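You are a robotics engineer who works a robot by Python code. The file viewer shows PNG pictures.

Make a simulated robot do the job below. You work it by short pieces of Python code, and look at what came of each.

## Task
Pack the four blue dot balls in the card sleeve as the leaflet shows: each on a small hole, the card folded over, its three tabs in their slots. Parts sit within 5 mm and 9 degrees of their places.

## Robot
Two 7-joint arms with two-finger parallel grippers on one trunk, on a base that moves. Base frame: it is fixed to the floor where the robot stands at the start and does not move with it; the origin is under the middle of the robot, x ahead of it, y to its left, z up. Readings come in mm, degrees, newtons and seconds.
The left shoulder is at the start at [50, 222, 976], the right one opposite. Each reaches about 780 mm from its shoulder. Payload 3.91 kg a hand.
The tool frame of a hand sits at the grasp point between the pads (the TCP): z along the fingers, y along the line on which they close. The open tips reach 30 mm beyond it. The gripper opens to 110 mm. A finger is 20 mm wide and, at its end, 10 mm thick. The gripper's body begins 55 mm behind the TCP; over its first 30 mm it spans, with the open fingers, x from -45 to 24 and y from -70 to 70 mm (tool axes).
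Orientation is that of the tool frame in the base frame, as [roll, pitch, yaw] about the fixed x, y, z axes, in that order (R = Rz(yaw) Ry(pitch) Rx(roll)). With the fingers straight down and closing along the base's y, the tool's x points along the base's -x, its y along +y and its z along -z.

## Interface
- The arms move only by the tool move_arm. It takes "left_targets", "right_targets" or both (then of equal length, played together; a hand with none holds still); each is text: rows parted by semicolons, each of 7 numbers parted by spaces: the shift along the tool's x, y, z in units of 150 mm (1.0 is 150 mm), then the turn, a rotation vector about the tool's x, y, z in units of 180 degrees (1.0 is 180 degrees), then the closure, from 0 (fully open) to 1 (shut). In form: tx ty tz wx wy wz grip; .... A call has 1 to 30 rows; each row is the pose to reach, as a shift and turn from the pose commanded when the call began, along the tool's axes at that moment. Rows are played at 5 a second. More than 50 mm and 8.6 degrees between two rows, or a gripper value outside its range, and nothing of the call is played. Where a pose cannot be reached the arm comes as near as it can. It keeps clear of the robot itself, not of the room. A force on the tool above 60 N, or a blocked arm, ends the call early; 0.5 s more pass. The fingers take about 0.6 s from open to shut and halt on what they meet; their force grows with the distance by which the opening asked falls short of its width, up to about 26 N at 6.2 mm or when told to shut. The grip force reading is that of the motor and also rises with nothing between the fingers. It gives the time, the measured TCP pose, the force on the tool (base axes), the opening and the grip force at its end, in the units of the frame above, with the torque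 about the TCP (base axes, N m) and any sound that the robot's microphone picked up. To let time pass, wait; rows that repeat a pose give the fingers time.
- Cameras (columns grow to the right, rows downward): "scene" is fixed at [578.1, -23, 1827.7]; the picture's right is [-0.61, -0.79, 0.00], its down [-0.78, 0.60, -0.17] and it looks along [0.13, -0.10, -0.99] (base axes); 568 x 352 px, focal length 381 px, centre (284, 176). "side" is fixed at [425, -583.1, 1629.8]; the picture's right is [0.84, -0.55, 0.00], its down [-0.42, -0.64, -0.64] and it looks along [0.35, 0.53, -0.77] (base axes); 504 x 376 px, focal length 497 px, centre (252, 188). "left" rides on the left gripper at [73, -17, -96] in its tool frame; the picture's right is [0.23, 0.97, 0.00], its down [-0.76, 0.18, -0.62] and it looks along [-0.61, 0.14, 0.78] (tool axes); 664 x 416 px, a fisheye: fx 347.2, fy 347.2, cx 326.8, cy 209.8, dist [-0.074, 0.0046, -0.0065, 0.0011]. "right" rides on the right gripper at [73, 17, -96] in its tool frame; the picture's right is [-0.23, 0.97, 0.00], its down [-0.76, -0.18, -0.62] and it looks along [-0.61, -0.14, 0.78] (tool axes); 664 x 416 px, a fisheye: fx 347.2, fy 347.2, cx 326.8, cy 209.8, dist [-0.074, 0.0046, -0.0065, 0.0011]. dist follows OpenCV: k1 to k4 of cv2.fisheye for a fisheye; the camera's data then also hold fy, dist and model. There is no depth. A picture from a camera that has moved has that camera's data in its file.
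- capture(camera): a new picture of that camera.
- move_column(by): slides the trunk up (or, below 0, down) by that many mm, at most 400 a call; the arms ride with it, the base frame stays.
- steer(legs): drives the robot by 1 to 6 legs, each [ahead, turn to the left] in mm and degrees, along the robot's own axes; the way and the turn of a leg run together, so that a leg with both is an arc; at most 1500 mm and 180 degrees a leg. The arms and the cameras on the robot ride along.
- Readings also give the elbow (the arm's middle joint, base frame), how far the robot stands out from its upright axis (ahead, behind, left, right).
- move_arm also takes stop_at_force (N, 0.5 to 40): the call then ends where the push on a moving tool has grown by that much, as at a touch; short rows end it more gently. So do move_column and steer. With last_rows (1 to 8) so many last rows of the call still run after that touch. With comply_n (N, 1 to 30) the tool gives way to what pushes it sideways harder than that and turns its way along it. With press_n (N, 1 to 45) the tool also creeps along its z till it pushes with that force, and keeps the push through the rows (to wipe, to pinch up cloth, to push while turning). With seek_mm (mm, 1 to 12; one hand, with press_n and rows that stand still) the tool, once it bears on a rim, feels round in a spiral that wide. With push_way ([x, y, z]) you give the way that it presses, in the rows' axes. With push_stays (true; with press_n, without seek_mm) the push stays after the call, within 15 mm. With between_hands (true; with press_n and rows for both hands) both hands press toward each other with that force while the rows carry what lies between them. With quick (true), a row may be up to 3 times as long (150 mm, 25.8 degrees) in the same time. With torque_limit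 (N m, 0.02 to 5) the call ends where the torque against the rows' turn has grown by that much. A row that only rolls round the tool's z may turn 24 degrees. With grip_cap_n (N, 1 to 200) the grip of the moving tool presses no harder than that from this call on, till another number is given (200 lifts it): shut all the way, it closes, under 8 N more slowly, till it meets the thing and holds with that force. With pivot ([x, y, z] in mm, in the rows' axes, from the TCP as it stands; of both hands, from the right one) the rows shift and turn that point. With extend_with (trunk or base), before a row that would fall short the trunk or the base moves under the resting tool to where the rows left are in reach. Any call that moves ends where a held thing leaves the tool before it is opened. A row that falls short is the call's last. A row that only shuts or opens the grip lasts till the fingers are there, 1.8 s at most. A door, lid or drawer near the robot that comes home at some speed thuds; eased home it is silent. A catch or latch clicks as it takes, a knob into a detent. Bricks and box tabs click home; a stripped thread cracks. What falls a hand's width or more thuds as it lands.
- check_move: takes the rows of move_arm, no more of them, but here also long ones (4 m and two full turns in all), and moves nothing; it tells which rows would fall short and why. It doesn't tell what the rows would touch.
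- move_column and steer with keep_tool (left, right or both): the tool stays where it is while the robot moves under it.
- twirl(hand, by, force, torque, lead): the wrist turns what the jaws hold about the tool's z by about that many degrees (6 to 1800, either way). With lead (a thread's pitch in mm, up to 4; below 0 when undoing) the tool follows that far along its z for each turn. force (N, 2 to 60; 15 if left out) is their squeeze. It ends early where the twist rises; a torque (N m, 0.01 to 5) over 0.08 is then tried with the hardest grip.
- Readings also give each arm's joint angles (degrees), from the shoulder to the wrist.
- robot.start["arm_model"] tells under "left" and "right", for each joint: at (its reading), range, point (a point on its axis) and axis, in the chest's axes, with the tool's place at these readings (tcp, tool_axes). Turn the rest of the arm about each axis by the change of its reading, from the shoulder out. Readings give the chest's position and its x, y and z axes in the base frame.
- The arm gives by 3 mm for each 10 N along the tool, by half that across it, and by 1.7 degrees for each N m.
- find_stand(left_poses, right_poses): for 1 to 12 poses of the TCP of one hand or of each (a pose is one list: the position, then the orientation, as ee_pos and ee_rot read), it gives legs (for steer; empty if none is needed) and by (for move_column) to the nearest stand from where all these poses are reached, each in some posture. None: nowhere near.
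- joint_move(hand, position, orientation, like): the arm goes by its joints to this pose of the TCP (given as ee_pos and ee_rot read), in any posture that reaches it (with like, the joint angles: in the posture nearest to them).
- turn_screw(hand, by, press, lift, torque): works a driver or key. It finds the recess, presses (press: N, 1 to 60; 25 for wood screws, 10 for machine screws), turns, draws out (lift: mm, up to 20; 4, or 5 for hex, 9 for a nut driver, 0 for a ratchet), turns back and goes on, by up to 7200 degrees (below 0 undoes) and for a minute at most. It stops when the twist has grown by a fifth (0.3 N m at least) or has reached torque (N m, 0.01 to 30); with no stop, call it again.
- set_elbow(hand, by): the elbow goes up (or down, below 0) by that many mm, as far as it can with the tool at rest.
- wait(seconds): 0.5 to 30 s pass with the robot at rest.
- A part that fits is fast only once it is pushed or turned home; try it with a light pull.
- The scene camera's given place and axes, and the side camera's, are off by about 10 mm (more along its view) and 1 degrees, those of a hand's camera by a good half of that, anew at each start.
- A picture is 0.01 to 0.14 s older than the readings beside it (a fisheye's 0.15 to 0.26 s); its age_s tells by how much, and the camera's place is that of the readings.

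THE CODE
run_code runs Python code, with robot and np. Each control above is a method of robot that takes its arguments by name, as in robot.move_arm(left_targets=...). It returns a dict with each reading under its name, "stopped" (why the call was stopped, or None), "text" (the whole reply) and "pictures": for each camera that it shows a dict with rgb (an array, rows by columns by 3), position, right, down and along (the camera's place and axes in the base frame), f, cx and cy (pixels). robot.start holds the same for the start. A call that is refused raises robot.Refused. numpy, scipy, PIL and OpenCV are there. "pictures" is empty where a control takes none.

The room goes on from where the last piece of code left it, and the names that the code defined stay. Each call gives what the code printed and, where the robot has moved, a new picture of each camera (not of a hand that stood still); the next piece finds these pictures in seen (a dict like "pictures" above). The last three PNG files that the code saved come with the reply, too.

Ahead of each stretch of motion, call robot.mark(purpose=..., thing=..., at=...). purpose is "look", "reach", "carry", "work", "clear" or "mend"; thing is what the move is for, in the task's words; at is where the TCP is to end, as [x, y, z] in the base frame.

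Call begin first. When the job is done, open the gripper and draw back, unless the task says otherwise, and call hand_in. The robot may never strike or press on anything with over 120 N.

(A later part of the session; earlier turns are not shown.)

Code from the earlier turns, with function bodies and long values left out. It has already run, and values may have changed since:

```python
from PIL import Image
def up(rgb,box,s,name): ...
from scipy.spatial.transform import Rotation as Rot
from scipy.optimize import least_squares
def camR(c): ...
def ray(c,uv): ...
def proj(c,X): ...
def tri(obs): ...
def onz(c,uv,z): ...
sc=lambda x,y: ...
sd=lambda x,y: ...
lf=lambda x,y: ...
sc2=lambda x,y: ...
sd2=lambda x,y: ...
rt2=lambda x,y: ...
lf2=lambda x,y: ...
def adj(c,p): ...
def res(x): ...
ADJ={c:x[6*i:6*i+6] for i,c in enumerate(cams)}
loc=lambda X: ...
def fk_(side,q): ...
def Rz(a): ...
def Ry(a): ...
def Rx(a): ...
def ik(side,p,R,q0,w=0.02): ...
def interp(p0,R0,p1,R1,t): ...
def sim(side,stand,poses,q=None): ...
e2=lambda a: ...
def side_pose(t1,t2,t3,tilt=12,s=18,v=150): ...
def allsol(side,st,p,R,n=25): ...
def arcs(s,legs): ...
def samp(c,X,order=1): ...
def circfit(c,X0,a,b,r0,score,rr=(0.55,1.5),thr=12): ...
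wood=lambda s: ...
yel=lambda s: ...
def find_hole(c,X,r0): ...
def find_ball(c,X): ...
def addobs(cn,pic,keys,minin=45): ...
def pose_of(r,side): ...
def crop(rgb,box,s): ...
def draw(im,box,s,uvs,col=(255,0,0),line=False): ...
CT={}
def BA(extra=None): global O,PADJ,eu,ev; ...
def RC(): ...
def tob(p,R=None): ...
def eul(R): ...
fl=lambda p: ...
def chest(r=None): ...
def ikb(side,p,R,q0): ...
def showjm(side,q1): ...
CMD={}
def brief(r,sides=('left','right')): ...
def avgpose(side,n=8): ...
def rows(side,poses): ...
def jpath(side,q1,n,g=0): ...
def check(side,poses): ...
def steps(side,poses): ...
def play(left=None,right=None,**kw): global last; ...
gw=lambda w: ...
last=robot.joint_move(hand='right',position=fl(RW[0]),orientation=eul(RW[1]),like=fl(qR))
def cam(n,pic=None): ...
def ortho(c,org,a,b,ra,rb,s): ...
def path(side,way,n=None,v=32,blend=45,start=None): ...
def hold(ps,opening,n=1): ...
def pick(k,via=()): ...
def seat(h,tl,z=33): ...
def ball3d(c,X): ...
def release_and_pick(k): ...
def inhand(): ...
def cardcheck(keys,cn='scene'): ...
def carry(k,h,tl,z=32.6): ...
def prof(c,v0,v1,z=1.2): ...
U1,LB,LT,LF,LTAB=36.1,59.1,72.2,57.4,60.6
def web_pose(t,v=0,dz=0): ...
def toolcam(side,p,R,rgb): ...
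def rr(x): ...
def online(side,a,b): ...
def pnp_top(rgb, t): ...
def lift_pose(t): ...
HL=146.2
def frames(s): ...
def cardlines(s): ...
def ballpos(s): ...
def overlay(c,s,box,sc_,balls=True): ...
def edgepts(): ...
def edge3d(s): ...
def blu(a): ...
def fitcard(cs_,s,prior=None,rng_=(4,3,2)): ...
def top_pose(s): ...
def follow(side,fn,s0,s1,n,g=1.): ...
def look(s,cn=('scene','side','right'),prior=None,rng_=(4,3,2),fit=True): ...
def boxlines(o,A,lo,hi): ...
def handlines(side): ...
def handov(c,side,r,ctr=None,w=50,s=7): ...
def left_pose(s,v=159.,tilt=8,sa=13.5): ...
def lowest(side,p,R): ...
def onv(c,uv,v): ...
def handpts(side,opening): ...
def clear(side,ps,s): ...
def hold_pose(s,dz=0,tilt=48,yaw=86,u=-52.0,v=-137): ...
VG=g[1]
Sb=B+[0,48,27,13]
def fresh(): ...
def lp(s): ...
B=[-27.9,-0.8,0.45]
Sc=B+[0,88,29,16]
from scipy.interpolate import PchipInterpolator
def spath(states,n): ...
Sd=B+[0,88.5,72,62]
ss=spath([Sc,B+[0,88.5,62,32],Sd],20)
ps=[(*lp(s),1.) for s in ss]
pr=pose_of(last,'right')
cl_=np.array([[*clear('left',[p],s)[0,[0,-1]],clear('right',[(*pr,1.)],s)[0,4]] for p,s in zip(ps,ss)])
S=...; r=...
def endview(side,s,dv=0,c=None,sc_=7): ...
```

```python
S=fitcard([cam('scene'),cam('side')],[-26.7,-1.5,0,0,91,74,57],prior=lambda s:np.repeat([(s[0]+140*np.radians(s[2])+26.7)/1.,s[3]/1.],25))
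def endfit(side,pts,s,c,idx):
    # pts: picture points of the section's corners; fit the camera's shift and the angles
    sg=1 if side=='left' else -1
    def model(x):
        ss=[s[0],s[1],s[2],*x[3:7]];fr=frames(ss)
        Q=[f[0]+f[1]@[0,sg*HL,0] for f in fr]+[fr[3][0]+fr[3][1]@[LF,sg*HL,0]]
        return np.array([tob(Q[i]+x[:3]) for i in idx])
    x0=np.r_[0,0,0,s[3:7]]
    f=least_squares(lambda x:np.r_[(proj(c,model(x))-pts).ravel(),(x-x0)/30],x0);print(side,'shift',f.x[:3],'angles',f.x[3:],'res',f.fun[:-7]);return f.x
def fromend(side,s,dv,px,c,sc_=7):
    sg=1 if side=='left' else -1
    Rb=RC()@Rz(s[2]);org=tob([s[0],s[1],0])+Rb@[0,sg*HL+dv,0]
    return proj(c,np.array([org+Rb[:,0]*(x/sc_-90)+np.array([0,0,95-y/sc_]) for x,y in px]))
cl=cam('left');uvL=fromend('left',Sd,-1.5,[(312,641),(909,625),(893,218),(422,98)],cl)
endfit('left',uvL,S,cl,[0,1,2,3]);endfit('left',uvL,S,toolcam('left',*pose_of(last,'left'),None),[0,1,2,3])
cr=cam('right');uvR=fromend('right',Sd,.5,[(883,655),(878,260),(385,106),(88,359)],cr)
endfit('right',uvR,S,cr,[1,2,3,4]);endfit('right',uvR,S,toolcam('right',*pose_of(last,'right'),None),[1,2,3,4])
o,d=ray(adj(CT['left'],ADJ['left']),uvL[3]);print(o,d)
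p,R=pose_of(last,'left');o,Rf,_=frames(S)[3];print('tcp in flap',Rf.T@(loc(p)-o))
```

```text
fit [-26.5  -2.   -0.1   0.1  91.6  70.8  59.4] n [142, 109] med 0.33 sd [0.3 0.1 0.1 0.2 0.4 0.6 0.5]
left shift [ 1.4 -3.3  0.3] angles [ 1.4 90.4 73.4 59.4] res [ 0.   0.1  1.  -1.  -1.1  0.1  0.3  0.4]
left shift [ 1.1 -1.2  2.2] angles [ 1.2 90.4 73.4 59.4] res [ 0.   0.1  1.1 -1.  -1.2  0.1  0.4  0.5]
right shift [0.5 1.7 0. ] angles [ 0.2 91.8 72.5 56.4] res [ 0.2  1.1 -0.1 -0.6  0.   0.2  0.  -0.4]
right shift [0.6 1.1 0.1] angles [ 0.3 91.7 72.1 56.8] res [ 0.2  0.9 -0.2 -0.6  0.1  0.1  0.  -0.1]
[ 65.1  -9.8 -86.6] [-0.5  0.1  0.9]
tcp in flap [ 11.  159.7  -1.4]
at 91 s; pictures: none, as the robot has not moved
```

```python
xl=endfit('left',uvL,S,cl,[0,1,2,3]);fr=frames([*S[:3],*xl[3:]]);X=tob(fr[3][0]+fr[3][1]@[0,HL,0]+xl[:3])
o,d=ray(adj(CT['left'],ADJ['left']),uvL[3]);print('crease 3 corner in the left tool',o+d*np.linalg.norm(X-cl['position']))
pm,_=pose_of(last,'right');R=CMD['right'][1];CMD['right']=(pm+[0,0,-2.4],R);q=loc(CMD['right'][0])
robot.mark(purpose='clear',thing='card sleeve, front corner of the base',at=fl(tob(q+[-14,-28,14])))
ps=[(tob(q+d_),R,1.) for d_ in([0,0,2],[0,-1,5],[-2,-7,9],[-7,-17,12],[-12,-25,13.5],[-14,-28,14])]
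r=check('right',ps)
if 'every row' in r['text']:
    r=play(right=ps);brief(r,['left']);fresh()
    S=look(S,cn=('scene','side'))
    Image.fromarray(endview('left',S,-3)).save('b.png');Image.fromarray(endview('right',S,1.4)).save('c.png')
```

```text
left shift [ 1.4 -3.3  0.3] angles [ 1.4 90.4 73.4 59.4] res [ 0.   0.1  1.  -1.  -1.1  0.1  0.3  0.4]
crease 3 corner in the left tool [14.  -1.1 13.1]
every row is in reach
t 92.6 stopped None
right [ -84.1 -182.6   40.3]  err [-1.1  0.3 -2.3] [ 0.2 -0.1 -0.1] F [0.3 0.2 0.9] T [0.01, 0.01, 0.0] open 0.0 gf 0.1 q [ 123.   49. -146.  141. -124.    8.   27.] elb [-103. -560.  336.]
  >> right joints allow a turn about the tool's z of: [170.0, -200.0]
t 92.6 stopped None
left [-69.6 158.2  74.2]  err [ 2.1 -0.3  2. ] [-0.1 -0.2 -0.2] F [-0.1  0.6 -0.4] T [0.04, 0.12, -0.12] open 2.1 gf 26.3 q [  76.   75. -101.   90.   -8.   85.  -66.] elb [-313.  365.  214.]
  >> right joints allow a turn about the tool's z of: [170.0, -200.0]
fit [-28.7  -0.5   0.3   0.4  87.9  74.4  59.2] n [147, 126] med 0.35 sd [0.6 0.1 0.1 0.3 0.7 0.9 0.5]
at 93 s; pictures: scene, right, side, a.png, b.png, c.png
```

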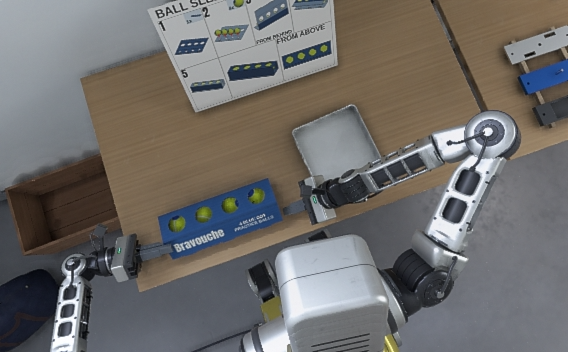

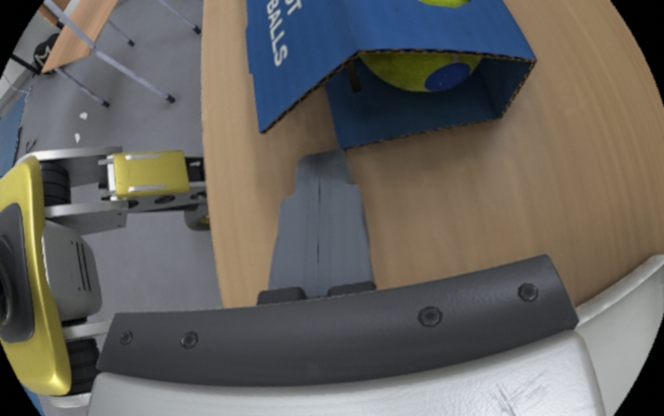

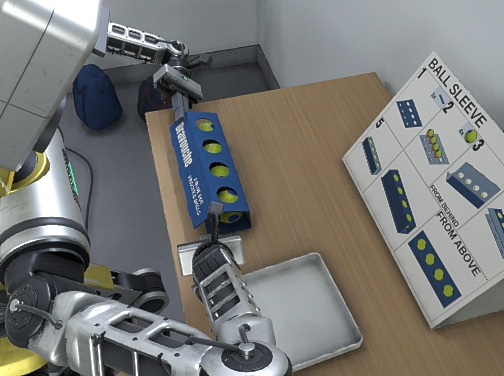

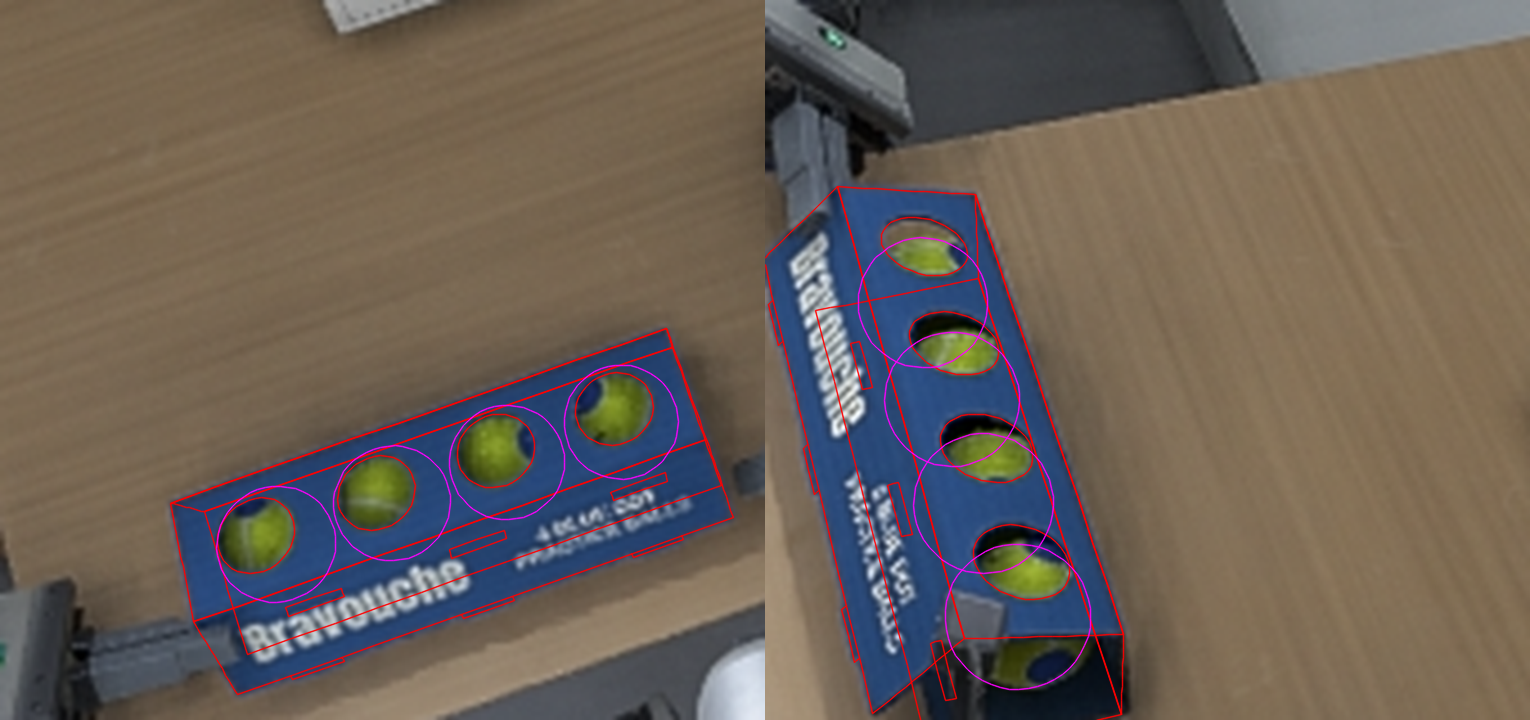

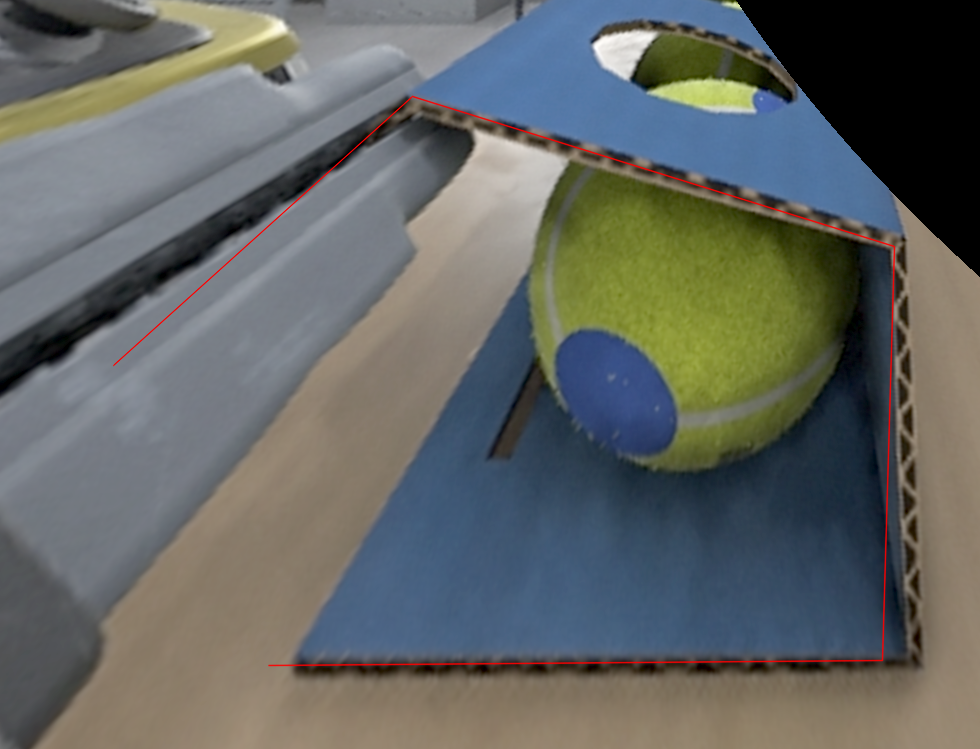

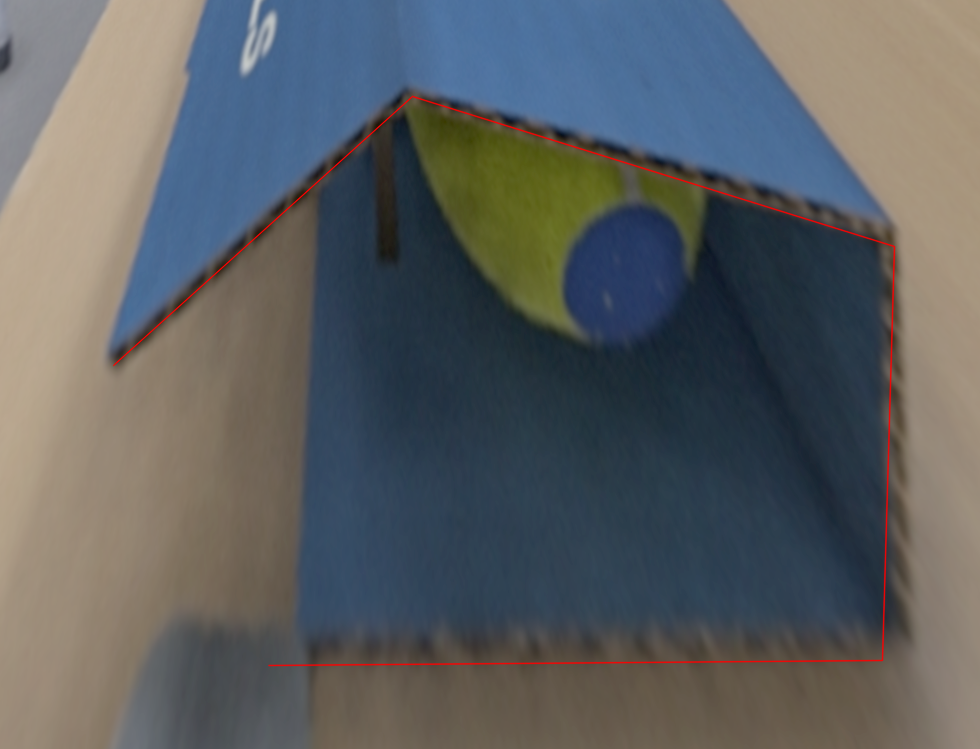

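```python
CMD['right']=(CMD['right'][0]+RC()@[-.7,0,-2.3],CMD['right'][1])
def regrip(s):
    o,Rf,_=frames(s)[3];p,R=CMD['left'];gp=Rf.T@(loc(p)-o);gR=Rf.T@RC().T@R
    def f(s2):
        o,Rf,_=frames(s2)[3];return tob(o+Rf@gp,Rf@gR)
    print('tcp in flap',gp);return f
def tabtip(s):
    o,Rf,_=frames([0,0,0,0,*s[4:]])[3];return (o+Rf@[LTAB,0,0])[[0,2]]
S=np.array([-24.9,-0.5,0.3,0.7,91.4,72.2,57]);lp2=regrip(S);B=list(S[:3])
Se=B+[0,90,84.5,93]
ss=spath([S,B+[0,90,81,76],Se],13);ps=[(*lp2(s),1.) for s in ss]
print(np.array([[*clear('left',[p],s)[0,[0,-1]],*tabtip(s)] for p,s in zip(ps,ss)]))
robot.mark(purpose='work',thing='card sleeve, fold the flap down, tabs to slots',at=fl(lp2(B+[0,90,90,90])[0]))
r=play(left=ps,stop_at_force=8);fresh();S=np.array(Se)
Image.fromarray(endview('left',S,-3)).save('a.png');Image.fromarray(endview('right',S,1.0)).save('b.png');up(seen['right']['rgb'],(280,0,560,180),5,'c.png')
```

```text
tcp in flap [ 12.7 159.2  -1.2]
[[ 22.3  24.  -79.7  38.3]
 [ 21.1  23.4 -77.4  34.5]
 [ 19.9  23.1 -74.6  30.4]
 [ 18.6  23.2 -71.5  26.5]
 [ 17.3  22.9 -68.2  22.9]
 [ 16.   21.2 -64.7  19.5]
 [ 14.6  19.7 -61.1  16.3]
 [ 13.3  18.6 -57.3  13.5]
 [ 11.8  17.9 -53.2  10.9]
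 [ 10.4  17.5 -48.9   8.7]
 [  8.8  17.6 -44.4   7. ]
 [  7.4  18.  -40.3   5.9]
 [  6.8  18.3 -38.4   5.5]]
t 95.7 stopped None
left [-61.  157.4  54.3]  err [ 2.2 -1.1  0.9] [ 0.1 -0.1  0.1] F [-0.9  0.6 -0.4] T [-0.22, 0.11, -0.01] open 2.1 gf 26.1 q [  68.   76.  -93.   91.  -10.   78. -112.] elb [-326.  366.  204.]
  >> left joints allow a turn about the tool's z of: [60.0, -300.0]
at 96 s; pictures: scene, left, side, a.png, b.png, c.png
```

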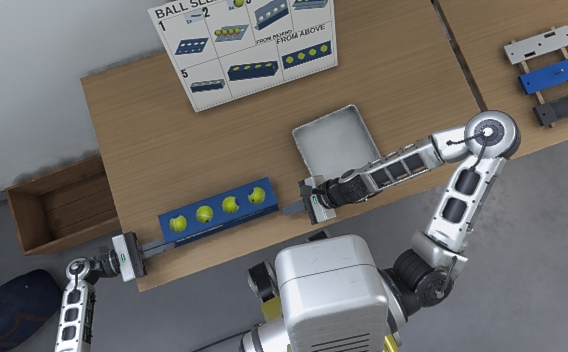

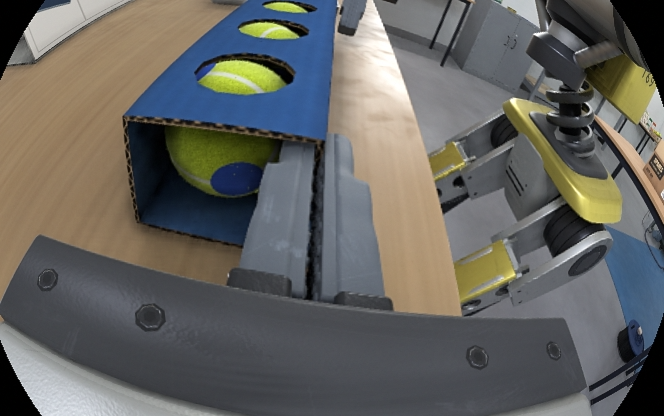

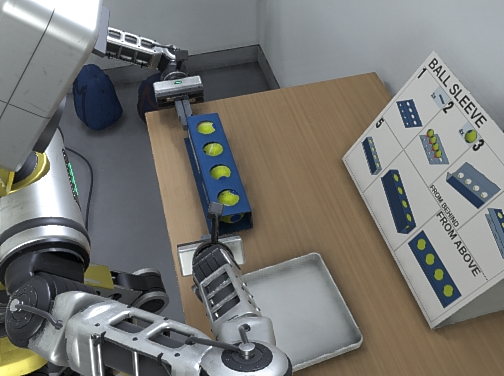

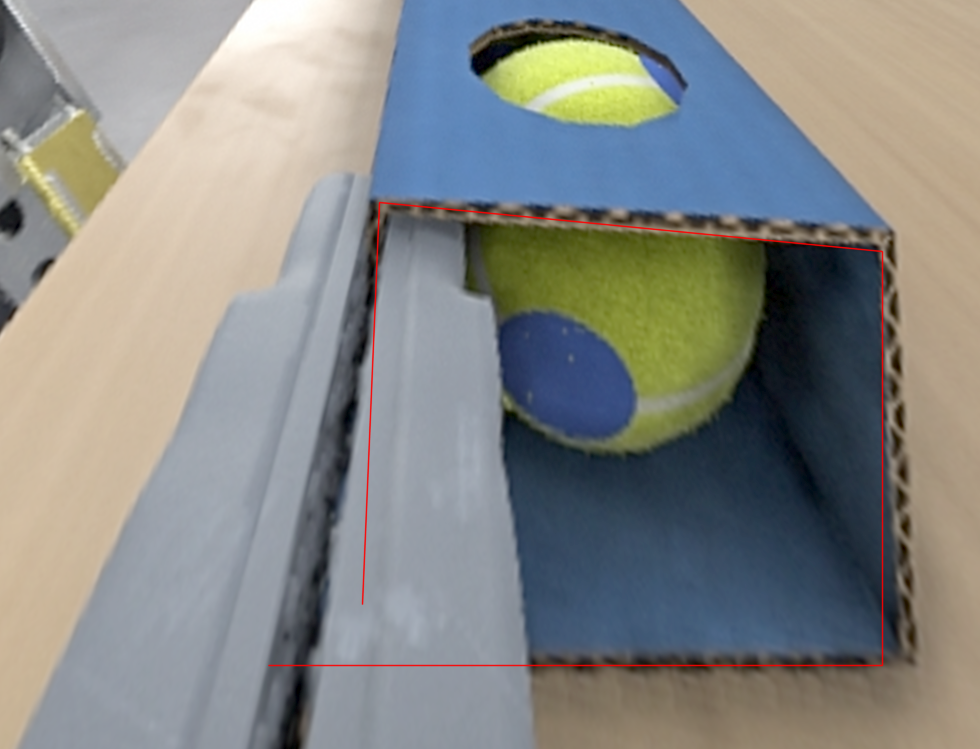

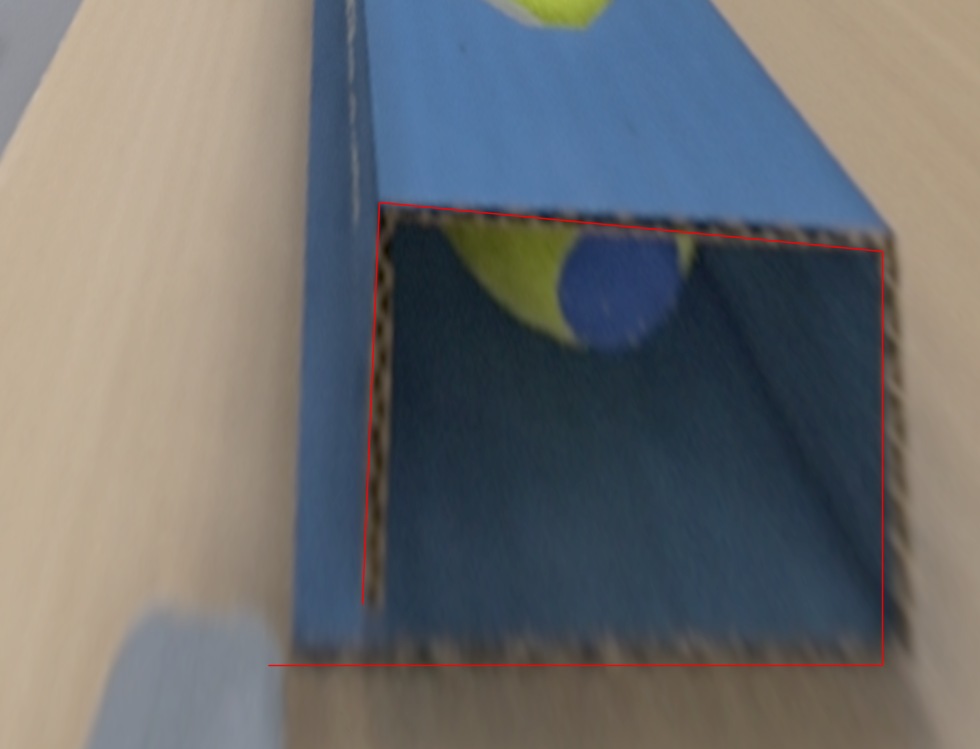

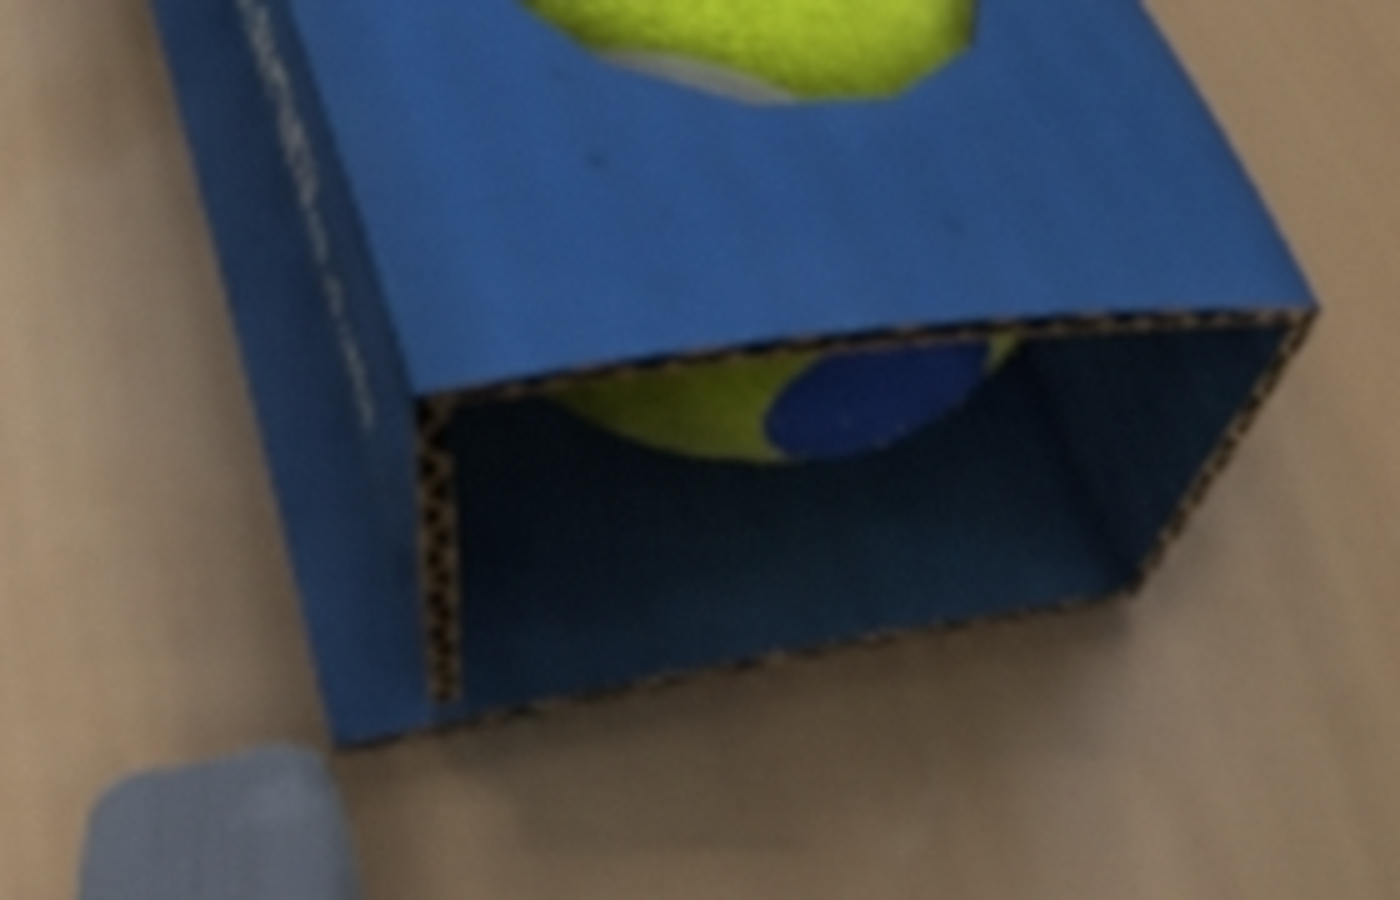

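```python
def nudge(du,dz,da,n=4,c3=None):
    p,R=CMD['left'];c=p+R@np.array([14,-1.1,13.1]);out=[];ax=RC()@Rz(S[2])
    for t in np.linspace(0,1,n+1)[1:]:
        Q=Rot.from_rotvec(-ax[:,1]*np.radians(da*t)).as_matrix();out.append((c+Q@(p-c)+ax@[du*t,0,dz*t],Q@R,1.))
    return out
r=play(left=nudge(0.9,-0.6,3.0),stop_at_force=8);fresh();S=np.array([-21.5,-0.5,0.3,0,91.3,85,95])
Image.fromarray(endview('left',S,-2.3)).save('a.png');Image.fromarray(endview('right',S,1.2)).save('b.png')
```

```text
t 96.8 stopped None
left [-60.9 158.5  54.6]  err [ 0.9 -0.   1.9] [ 0.1 -0.2 -0. ] F [-0.2  0.5  0.5] T [-0.36, 0.1, -0.04] open 2.1 gf 26.0 q [  67.   76.  -93.   91.  -10.   78. -116.] elb [-326.  366.  204.]
  >> left joints allow a turn about the tool's z of: [60.0, -300.0]
at 97 s; pictures: scene, left, side, a.png, b.png
```

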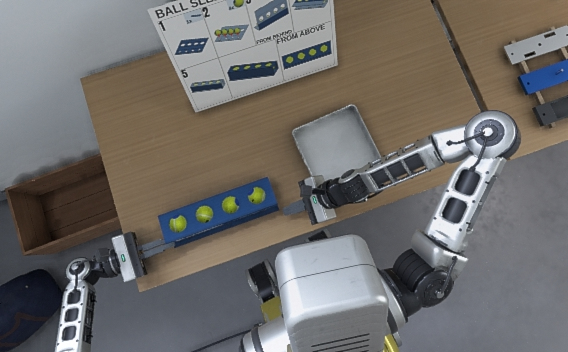

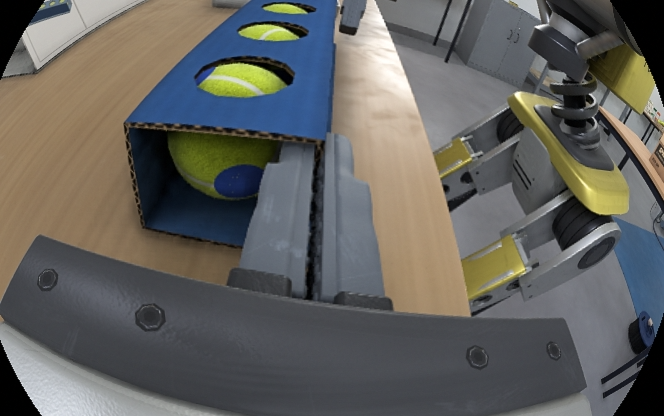

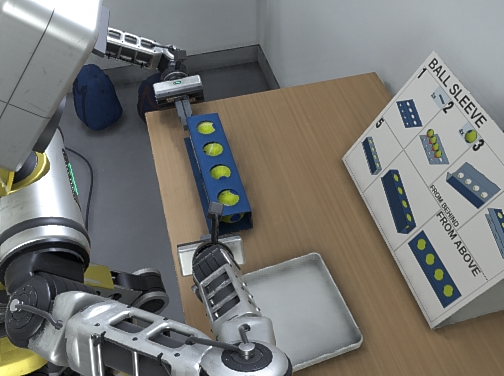

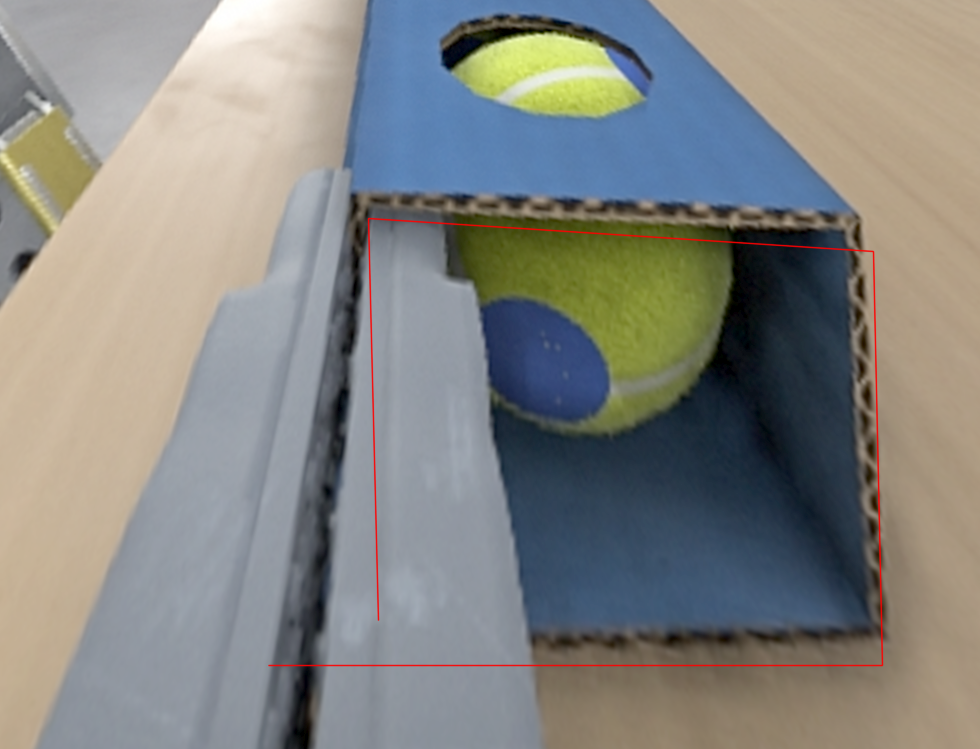

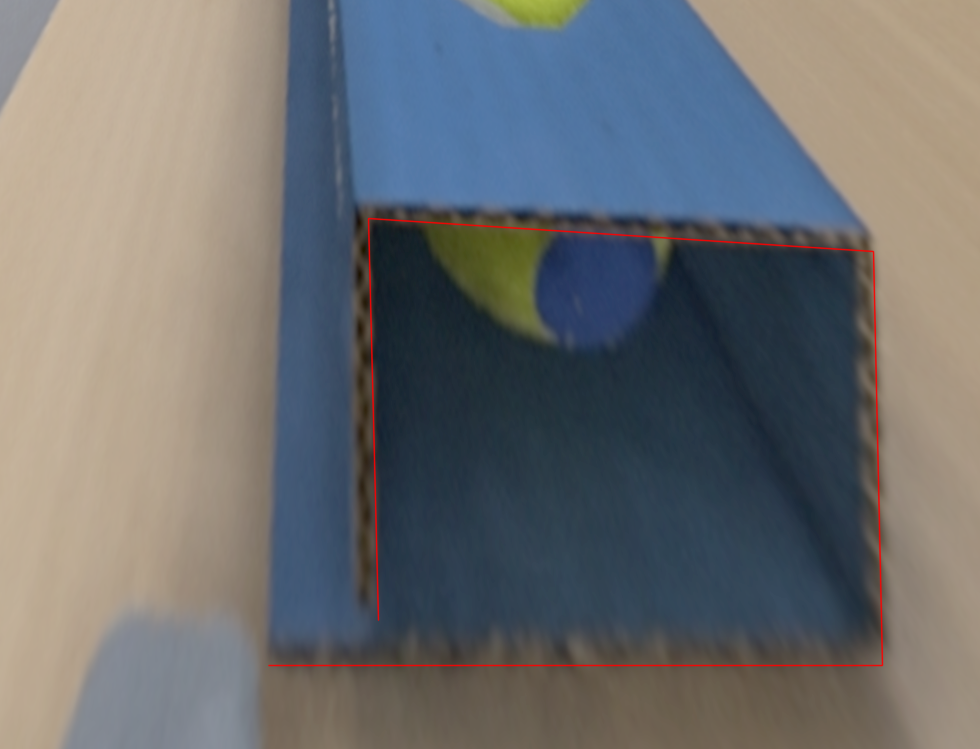

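```python
def nudge(du,dz,da,n=4,roll=0):
    p,R=CMD['left'];c=p+R@np.array([14,-1.1,13.1]);out=[];ax=RC()@Rz(S[2])
    for t in np.linspace(0,1,n+1)[1:]:
        Q=Rot.from_rotvec(-ax[:,1]*np.radians(da*t)+ax[:,0]*np.radians(roll*t)).as_matrix();out.append((c+Q@(p-c)+ax@[du*t,0,dz*t],Q@R,1.))
    return out
r=play(left=nudge(0.7,-1.5,1.0,3,roll=-0.5),stop_at_force=8);fresh()
CR=cam('right')
def ends():
    c=dict(CR);c['rgb']=seen['right']['rgb']
    Image.fromarray(endview('left',S,-3,toolcam('left',*CMD['left'],seen['left']['rgb']))).save('a.png');Image.fromarray(endview('right',S,1.2,c)).save('b.png')
ends()
```

```text
t 97.6 stopped None
left [-58.4 159.   52.1]  err [2.4 0.6 1. ] [ 0.5 -0.1  0.2] F [-0.2 -0.2 -0.2] T [-0.22, 0.12, -0.13] open 2.1 gf 25.6 q [  67.   76.  -93.   91.  -10.   78. -117.] elb [-325.  366.  204.]
  >> left joints allow a turn about the tool's z of: [60.0, -300.0]
at 98 s; pictures: scene, left, side, a.png, b.png
```

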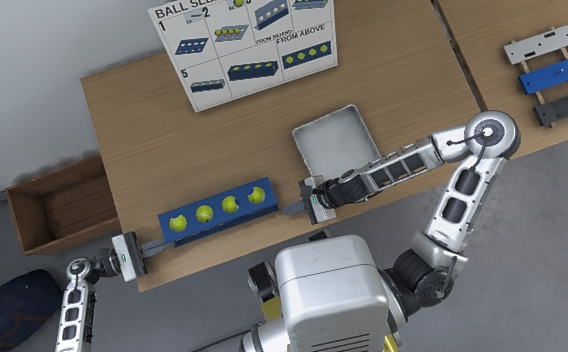

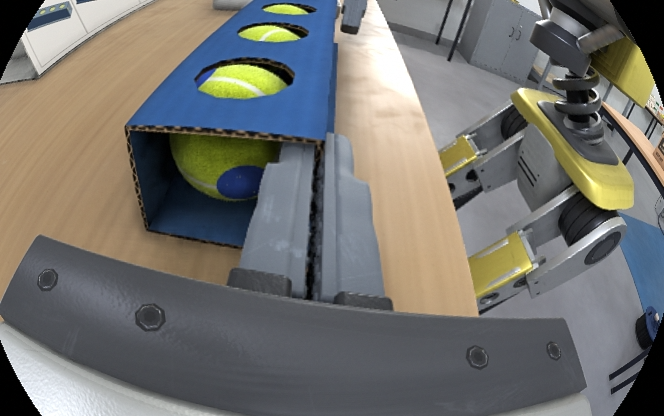

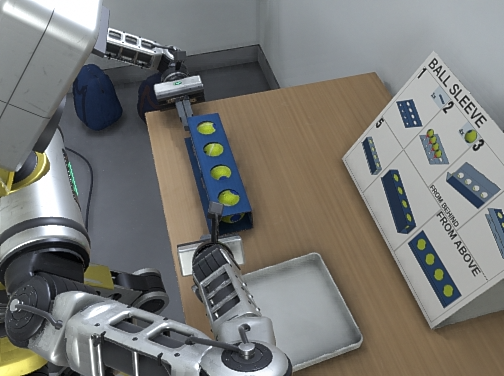

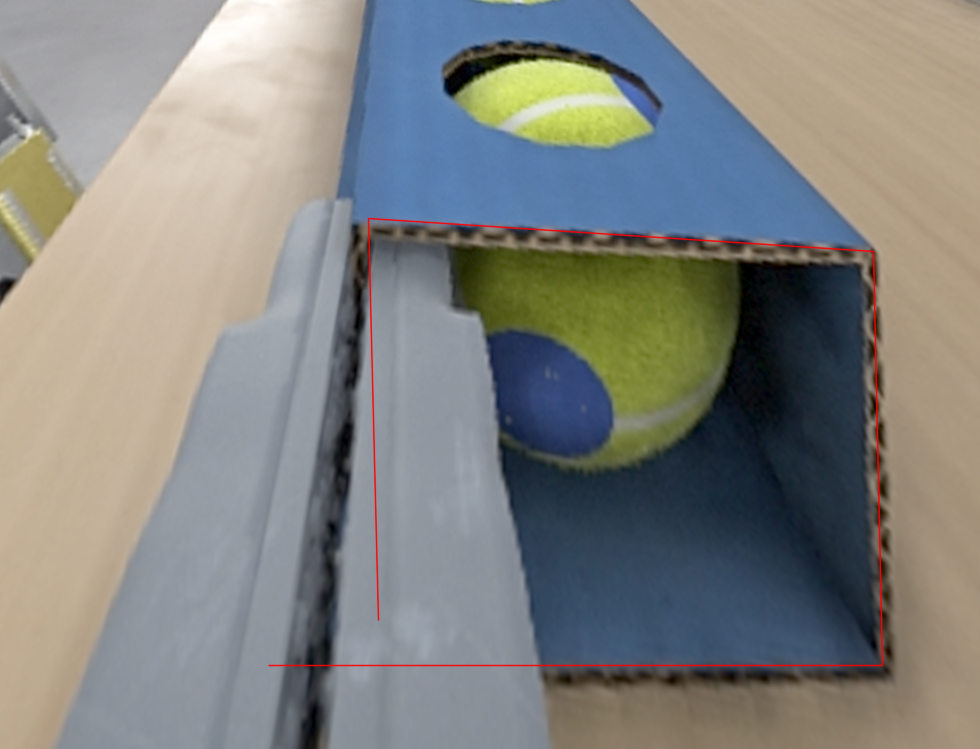

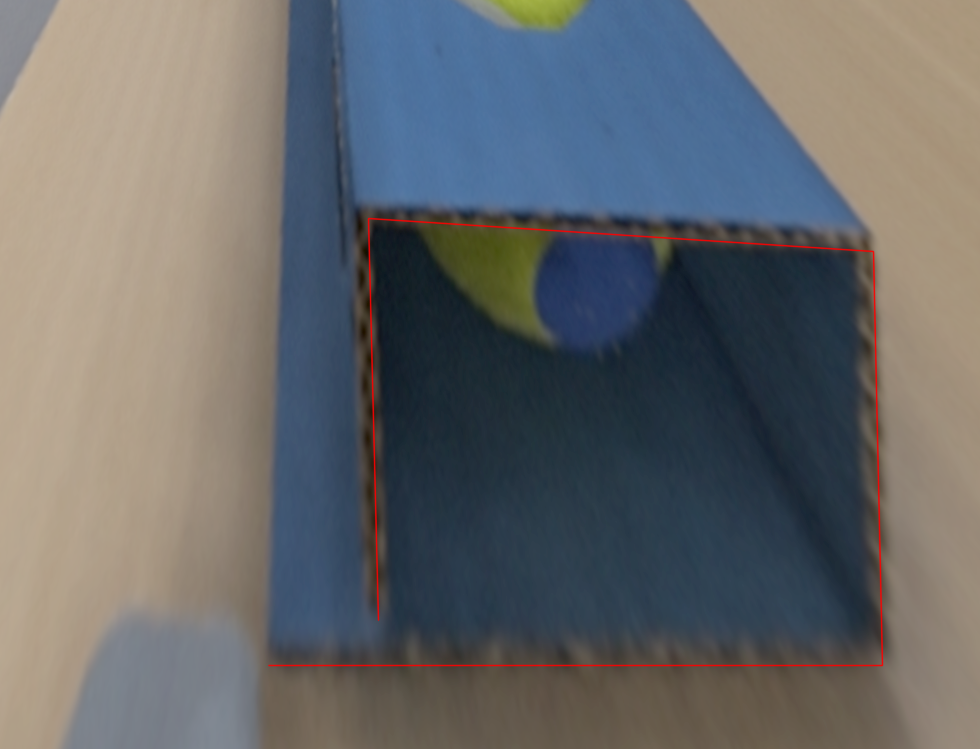

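```python
a=CMD['left'];ps=nudge(0,-8,0,8,roll=-0.3);b=ps[-1][:2]
robot.mark(purpose='work',thing='card sleeve, push the three tabs into their slots',at=fl(b[0]))
r=play(left=ps,stop_at_force=10)
if r['stopped']:
    p,R=pose_of(last,'left');t=np.clip((a[0][2]-(p[2]-1.5))/(a[0][2]-b[0][2]),0,1);CMD['left']=interp(*a,*b,t);print(t)
fresh();ends()
```

```text
t 99.6 stopped stopped in row 7 (left hand): the force on the tool changed by as much as was asked; the commanded pose now lies on the row's line, as far along as the tool got
left [-59.1 157.3  51.7]  err [ 1.7 -1.1  8.7] [ 0.8 -0.2  0. ] F [0.8 0.5 2. ] T [-0.25, 0.13, 0.0] open 2.1 gf 26.2 q [  70.   76.  -96.   90.   -9.   78. -118.] elb [-320.  364.  206.]
  >> left joints allow a turn about the tool's z of: [60.0, -300.0]
  >> heard: click, click, click
  >> stopped in row 7 (left hand): the force on the tool changed by as much as was asked; the commanded pose now lies on the row's line, as far along as the tool got
0.10618857636629085
at 100 s; pictures: scene, side, a.png, b.png
```

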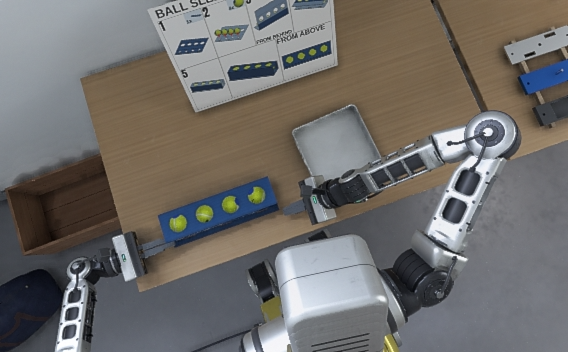

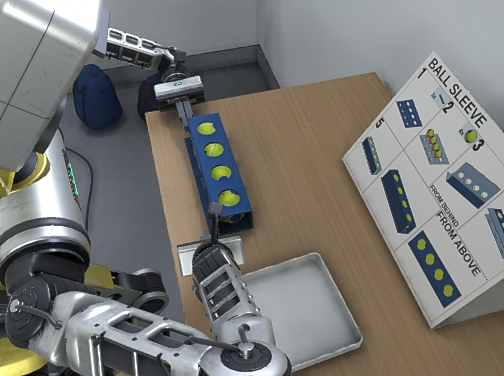

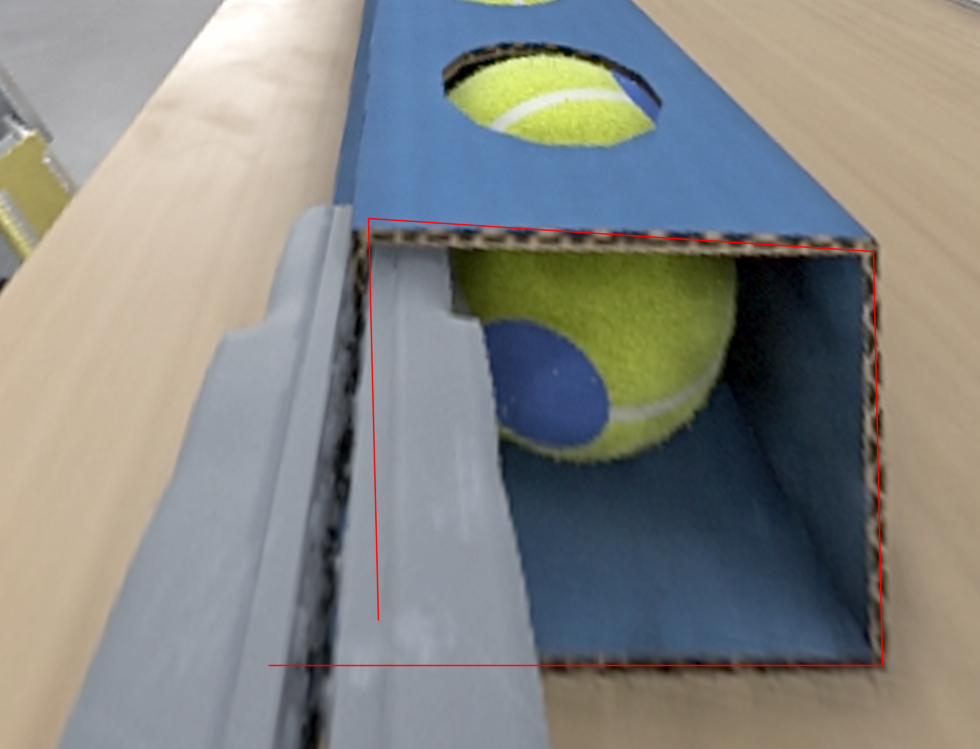

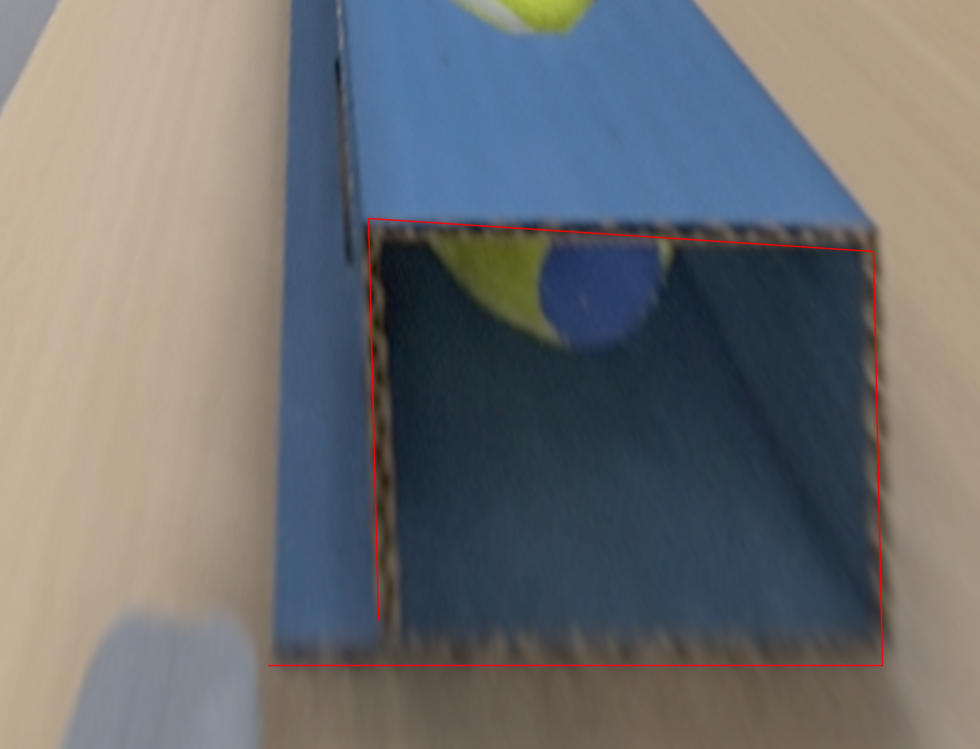

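```python
before=dict(seen);SEAT=CMD['left']
ps=nudge(0,6,0,4)
robot.mark(purpose='work',thing='card sleeve, light pull to check the tabs',at=fl(ps[-1][0]))
r=play(left=ps);fresh();ends()
Image.fromarray(np.vstack([crop(x['left']['rgb'],(100,40,400,270),3) for x in(before,seen)])).save('c.png')
```

```text
t 100.8 stopped None
left [-59.8 158.4  57.2]  err [ 1.1 -0.1  1. ] [0.1 0.  0. ] F [-0.2  0.5 -1. ] T [0.35, 0.1, 0.02] open 2.1 gf 25.5 q [  70.   76.  -96.   91.   -8.   78. -117.] elb [-322.  365.  209.]
  >> left joints allow a turn about the tool's z of: [60.0, -300.0]
at 101 s; pictures: scene, left, side, a.png, b.png, c.png
```

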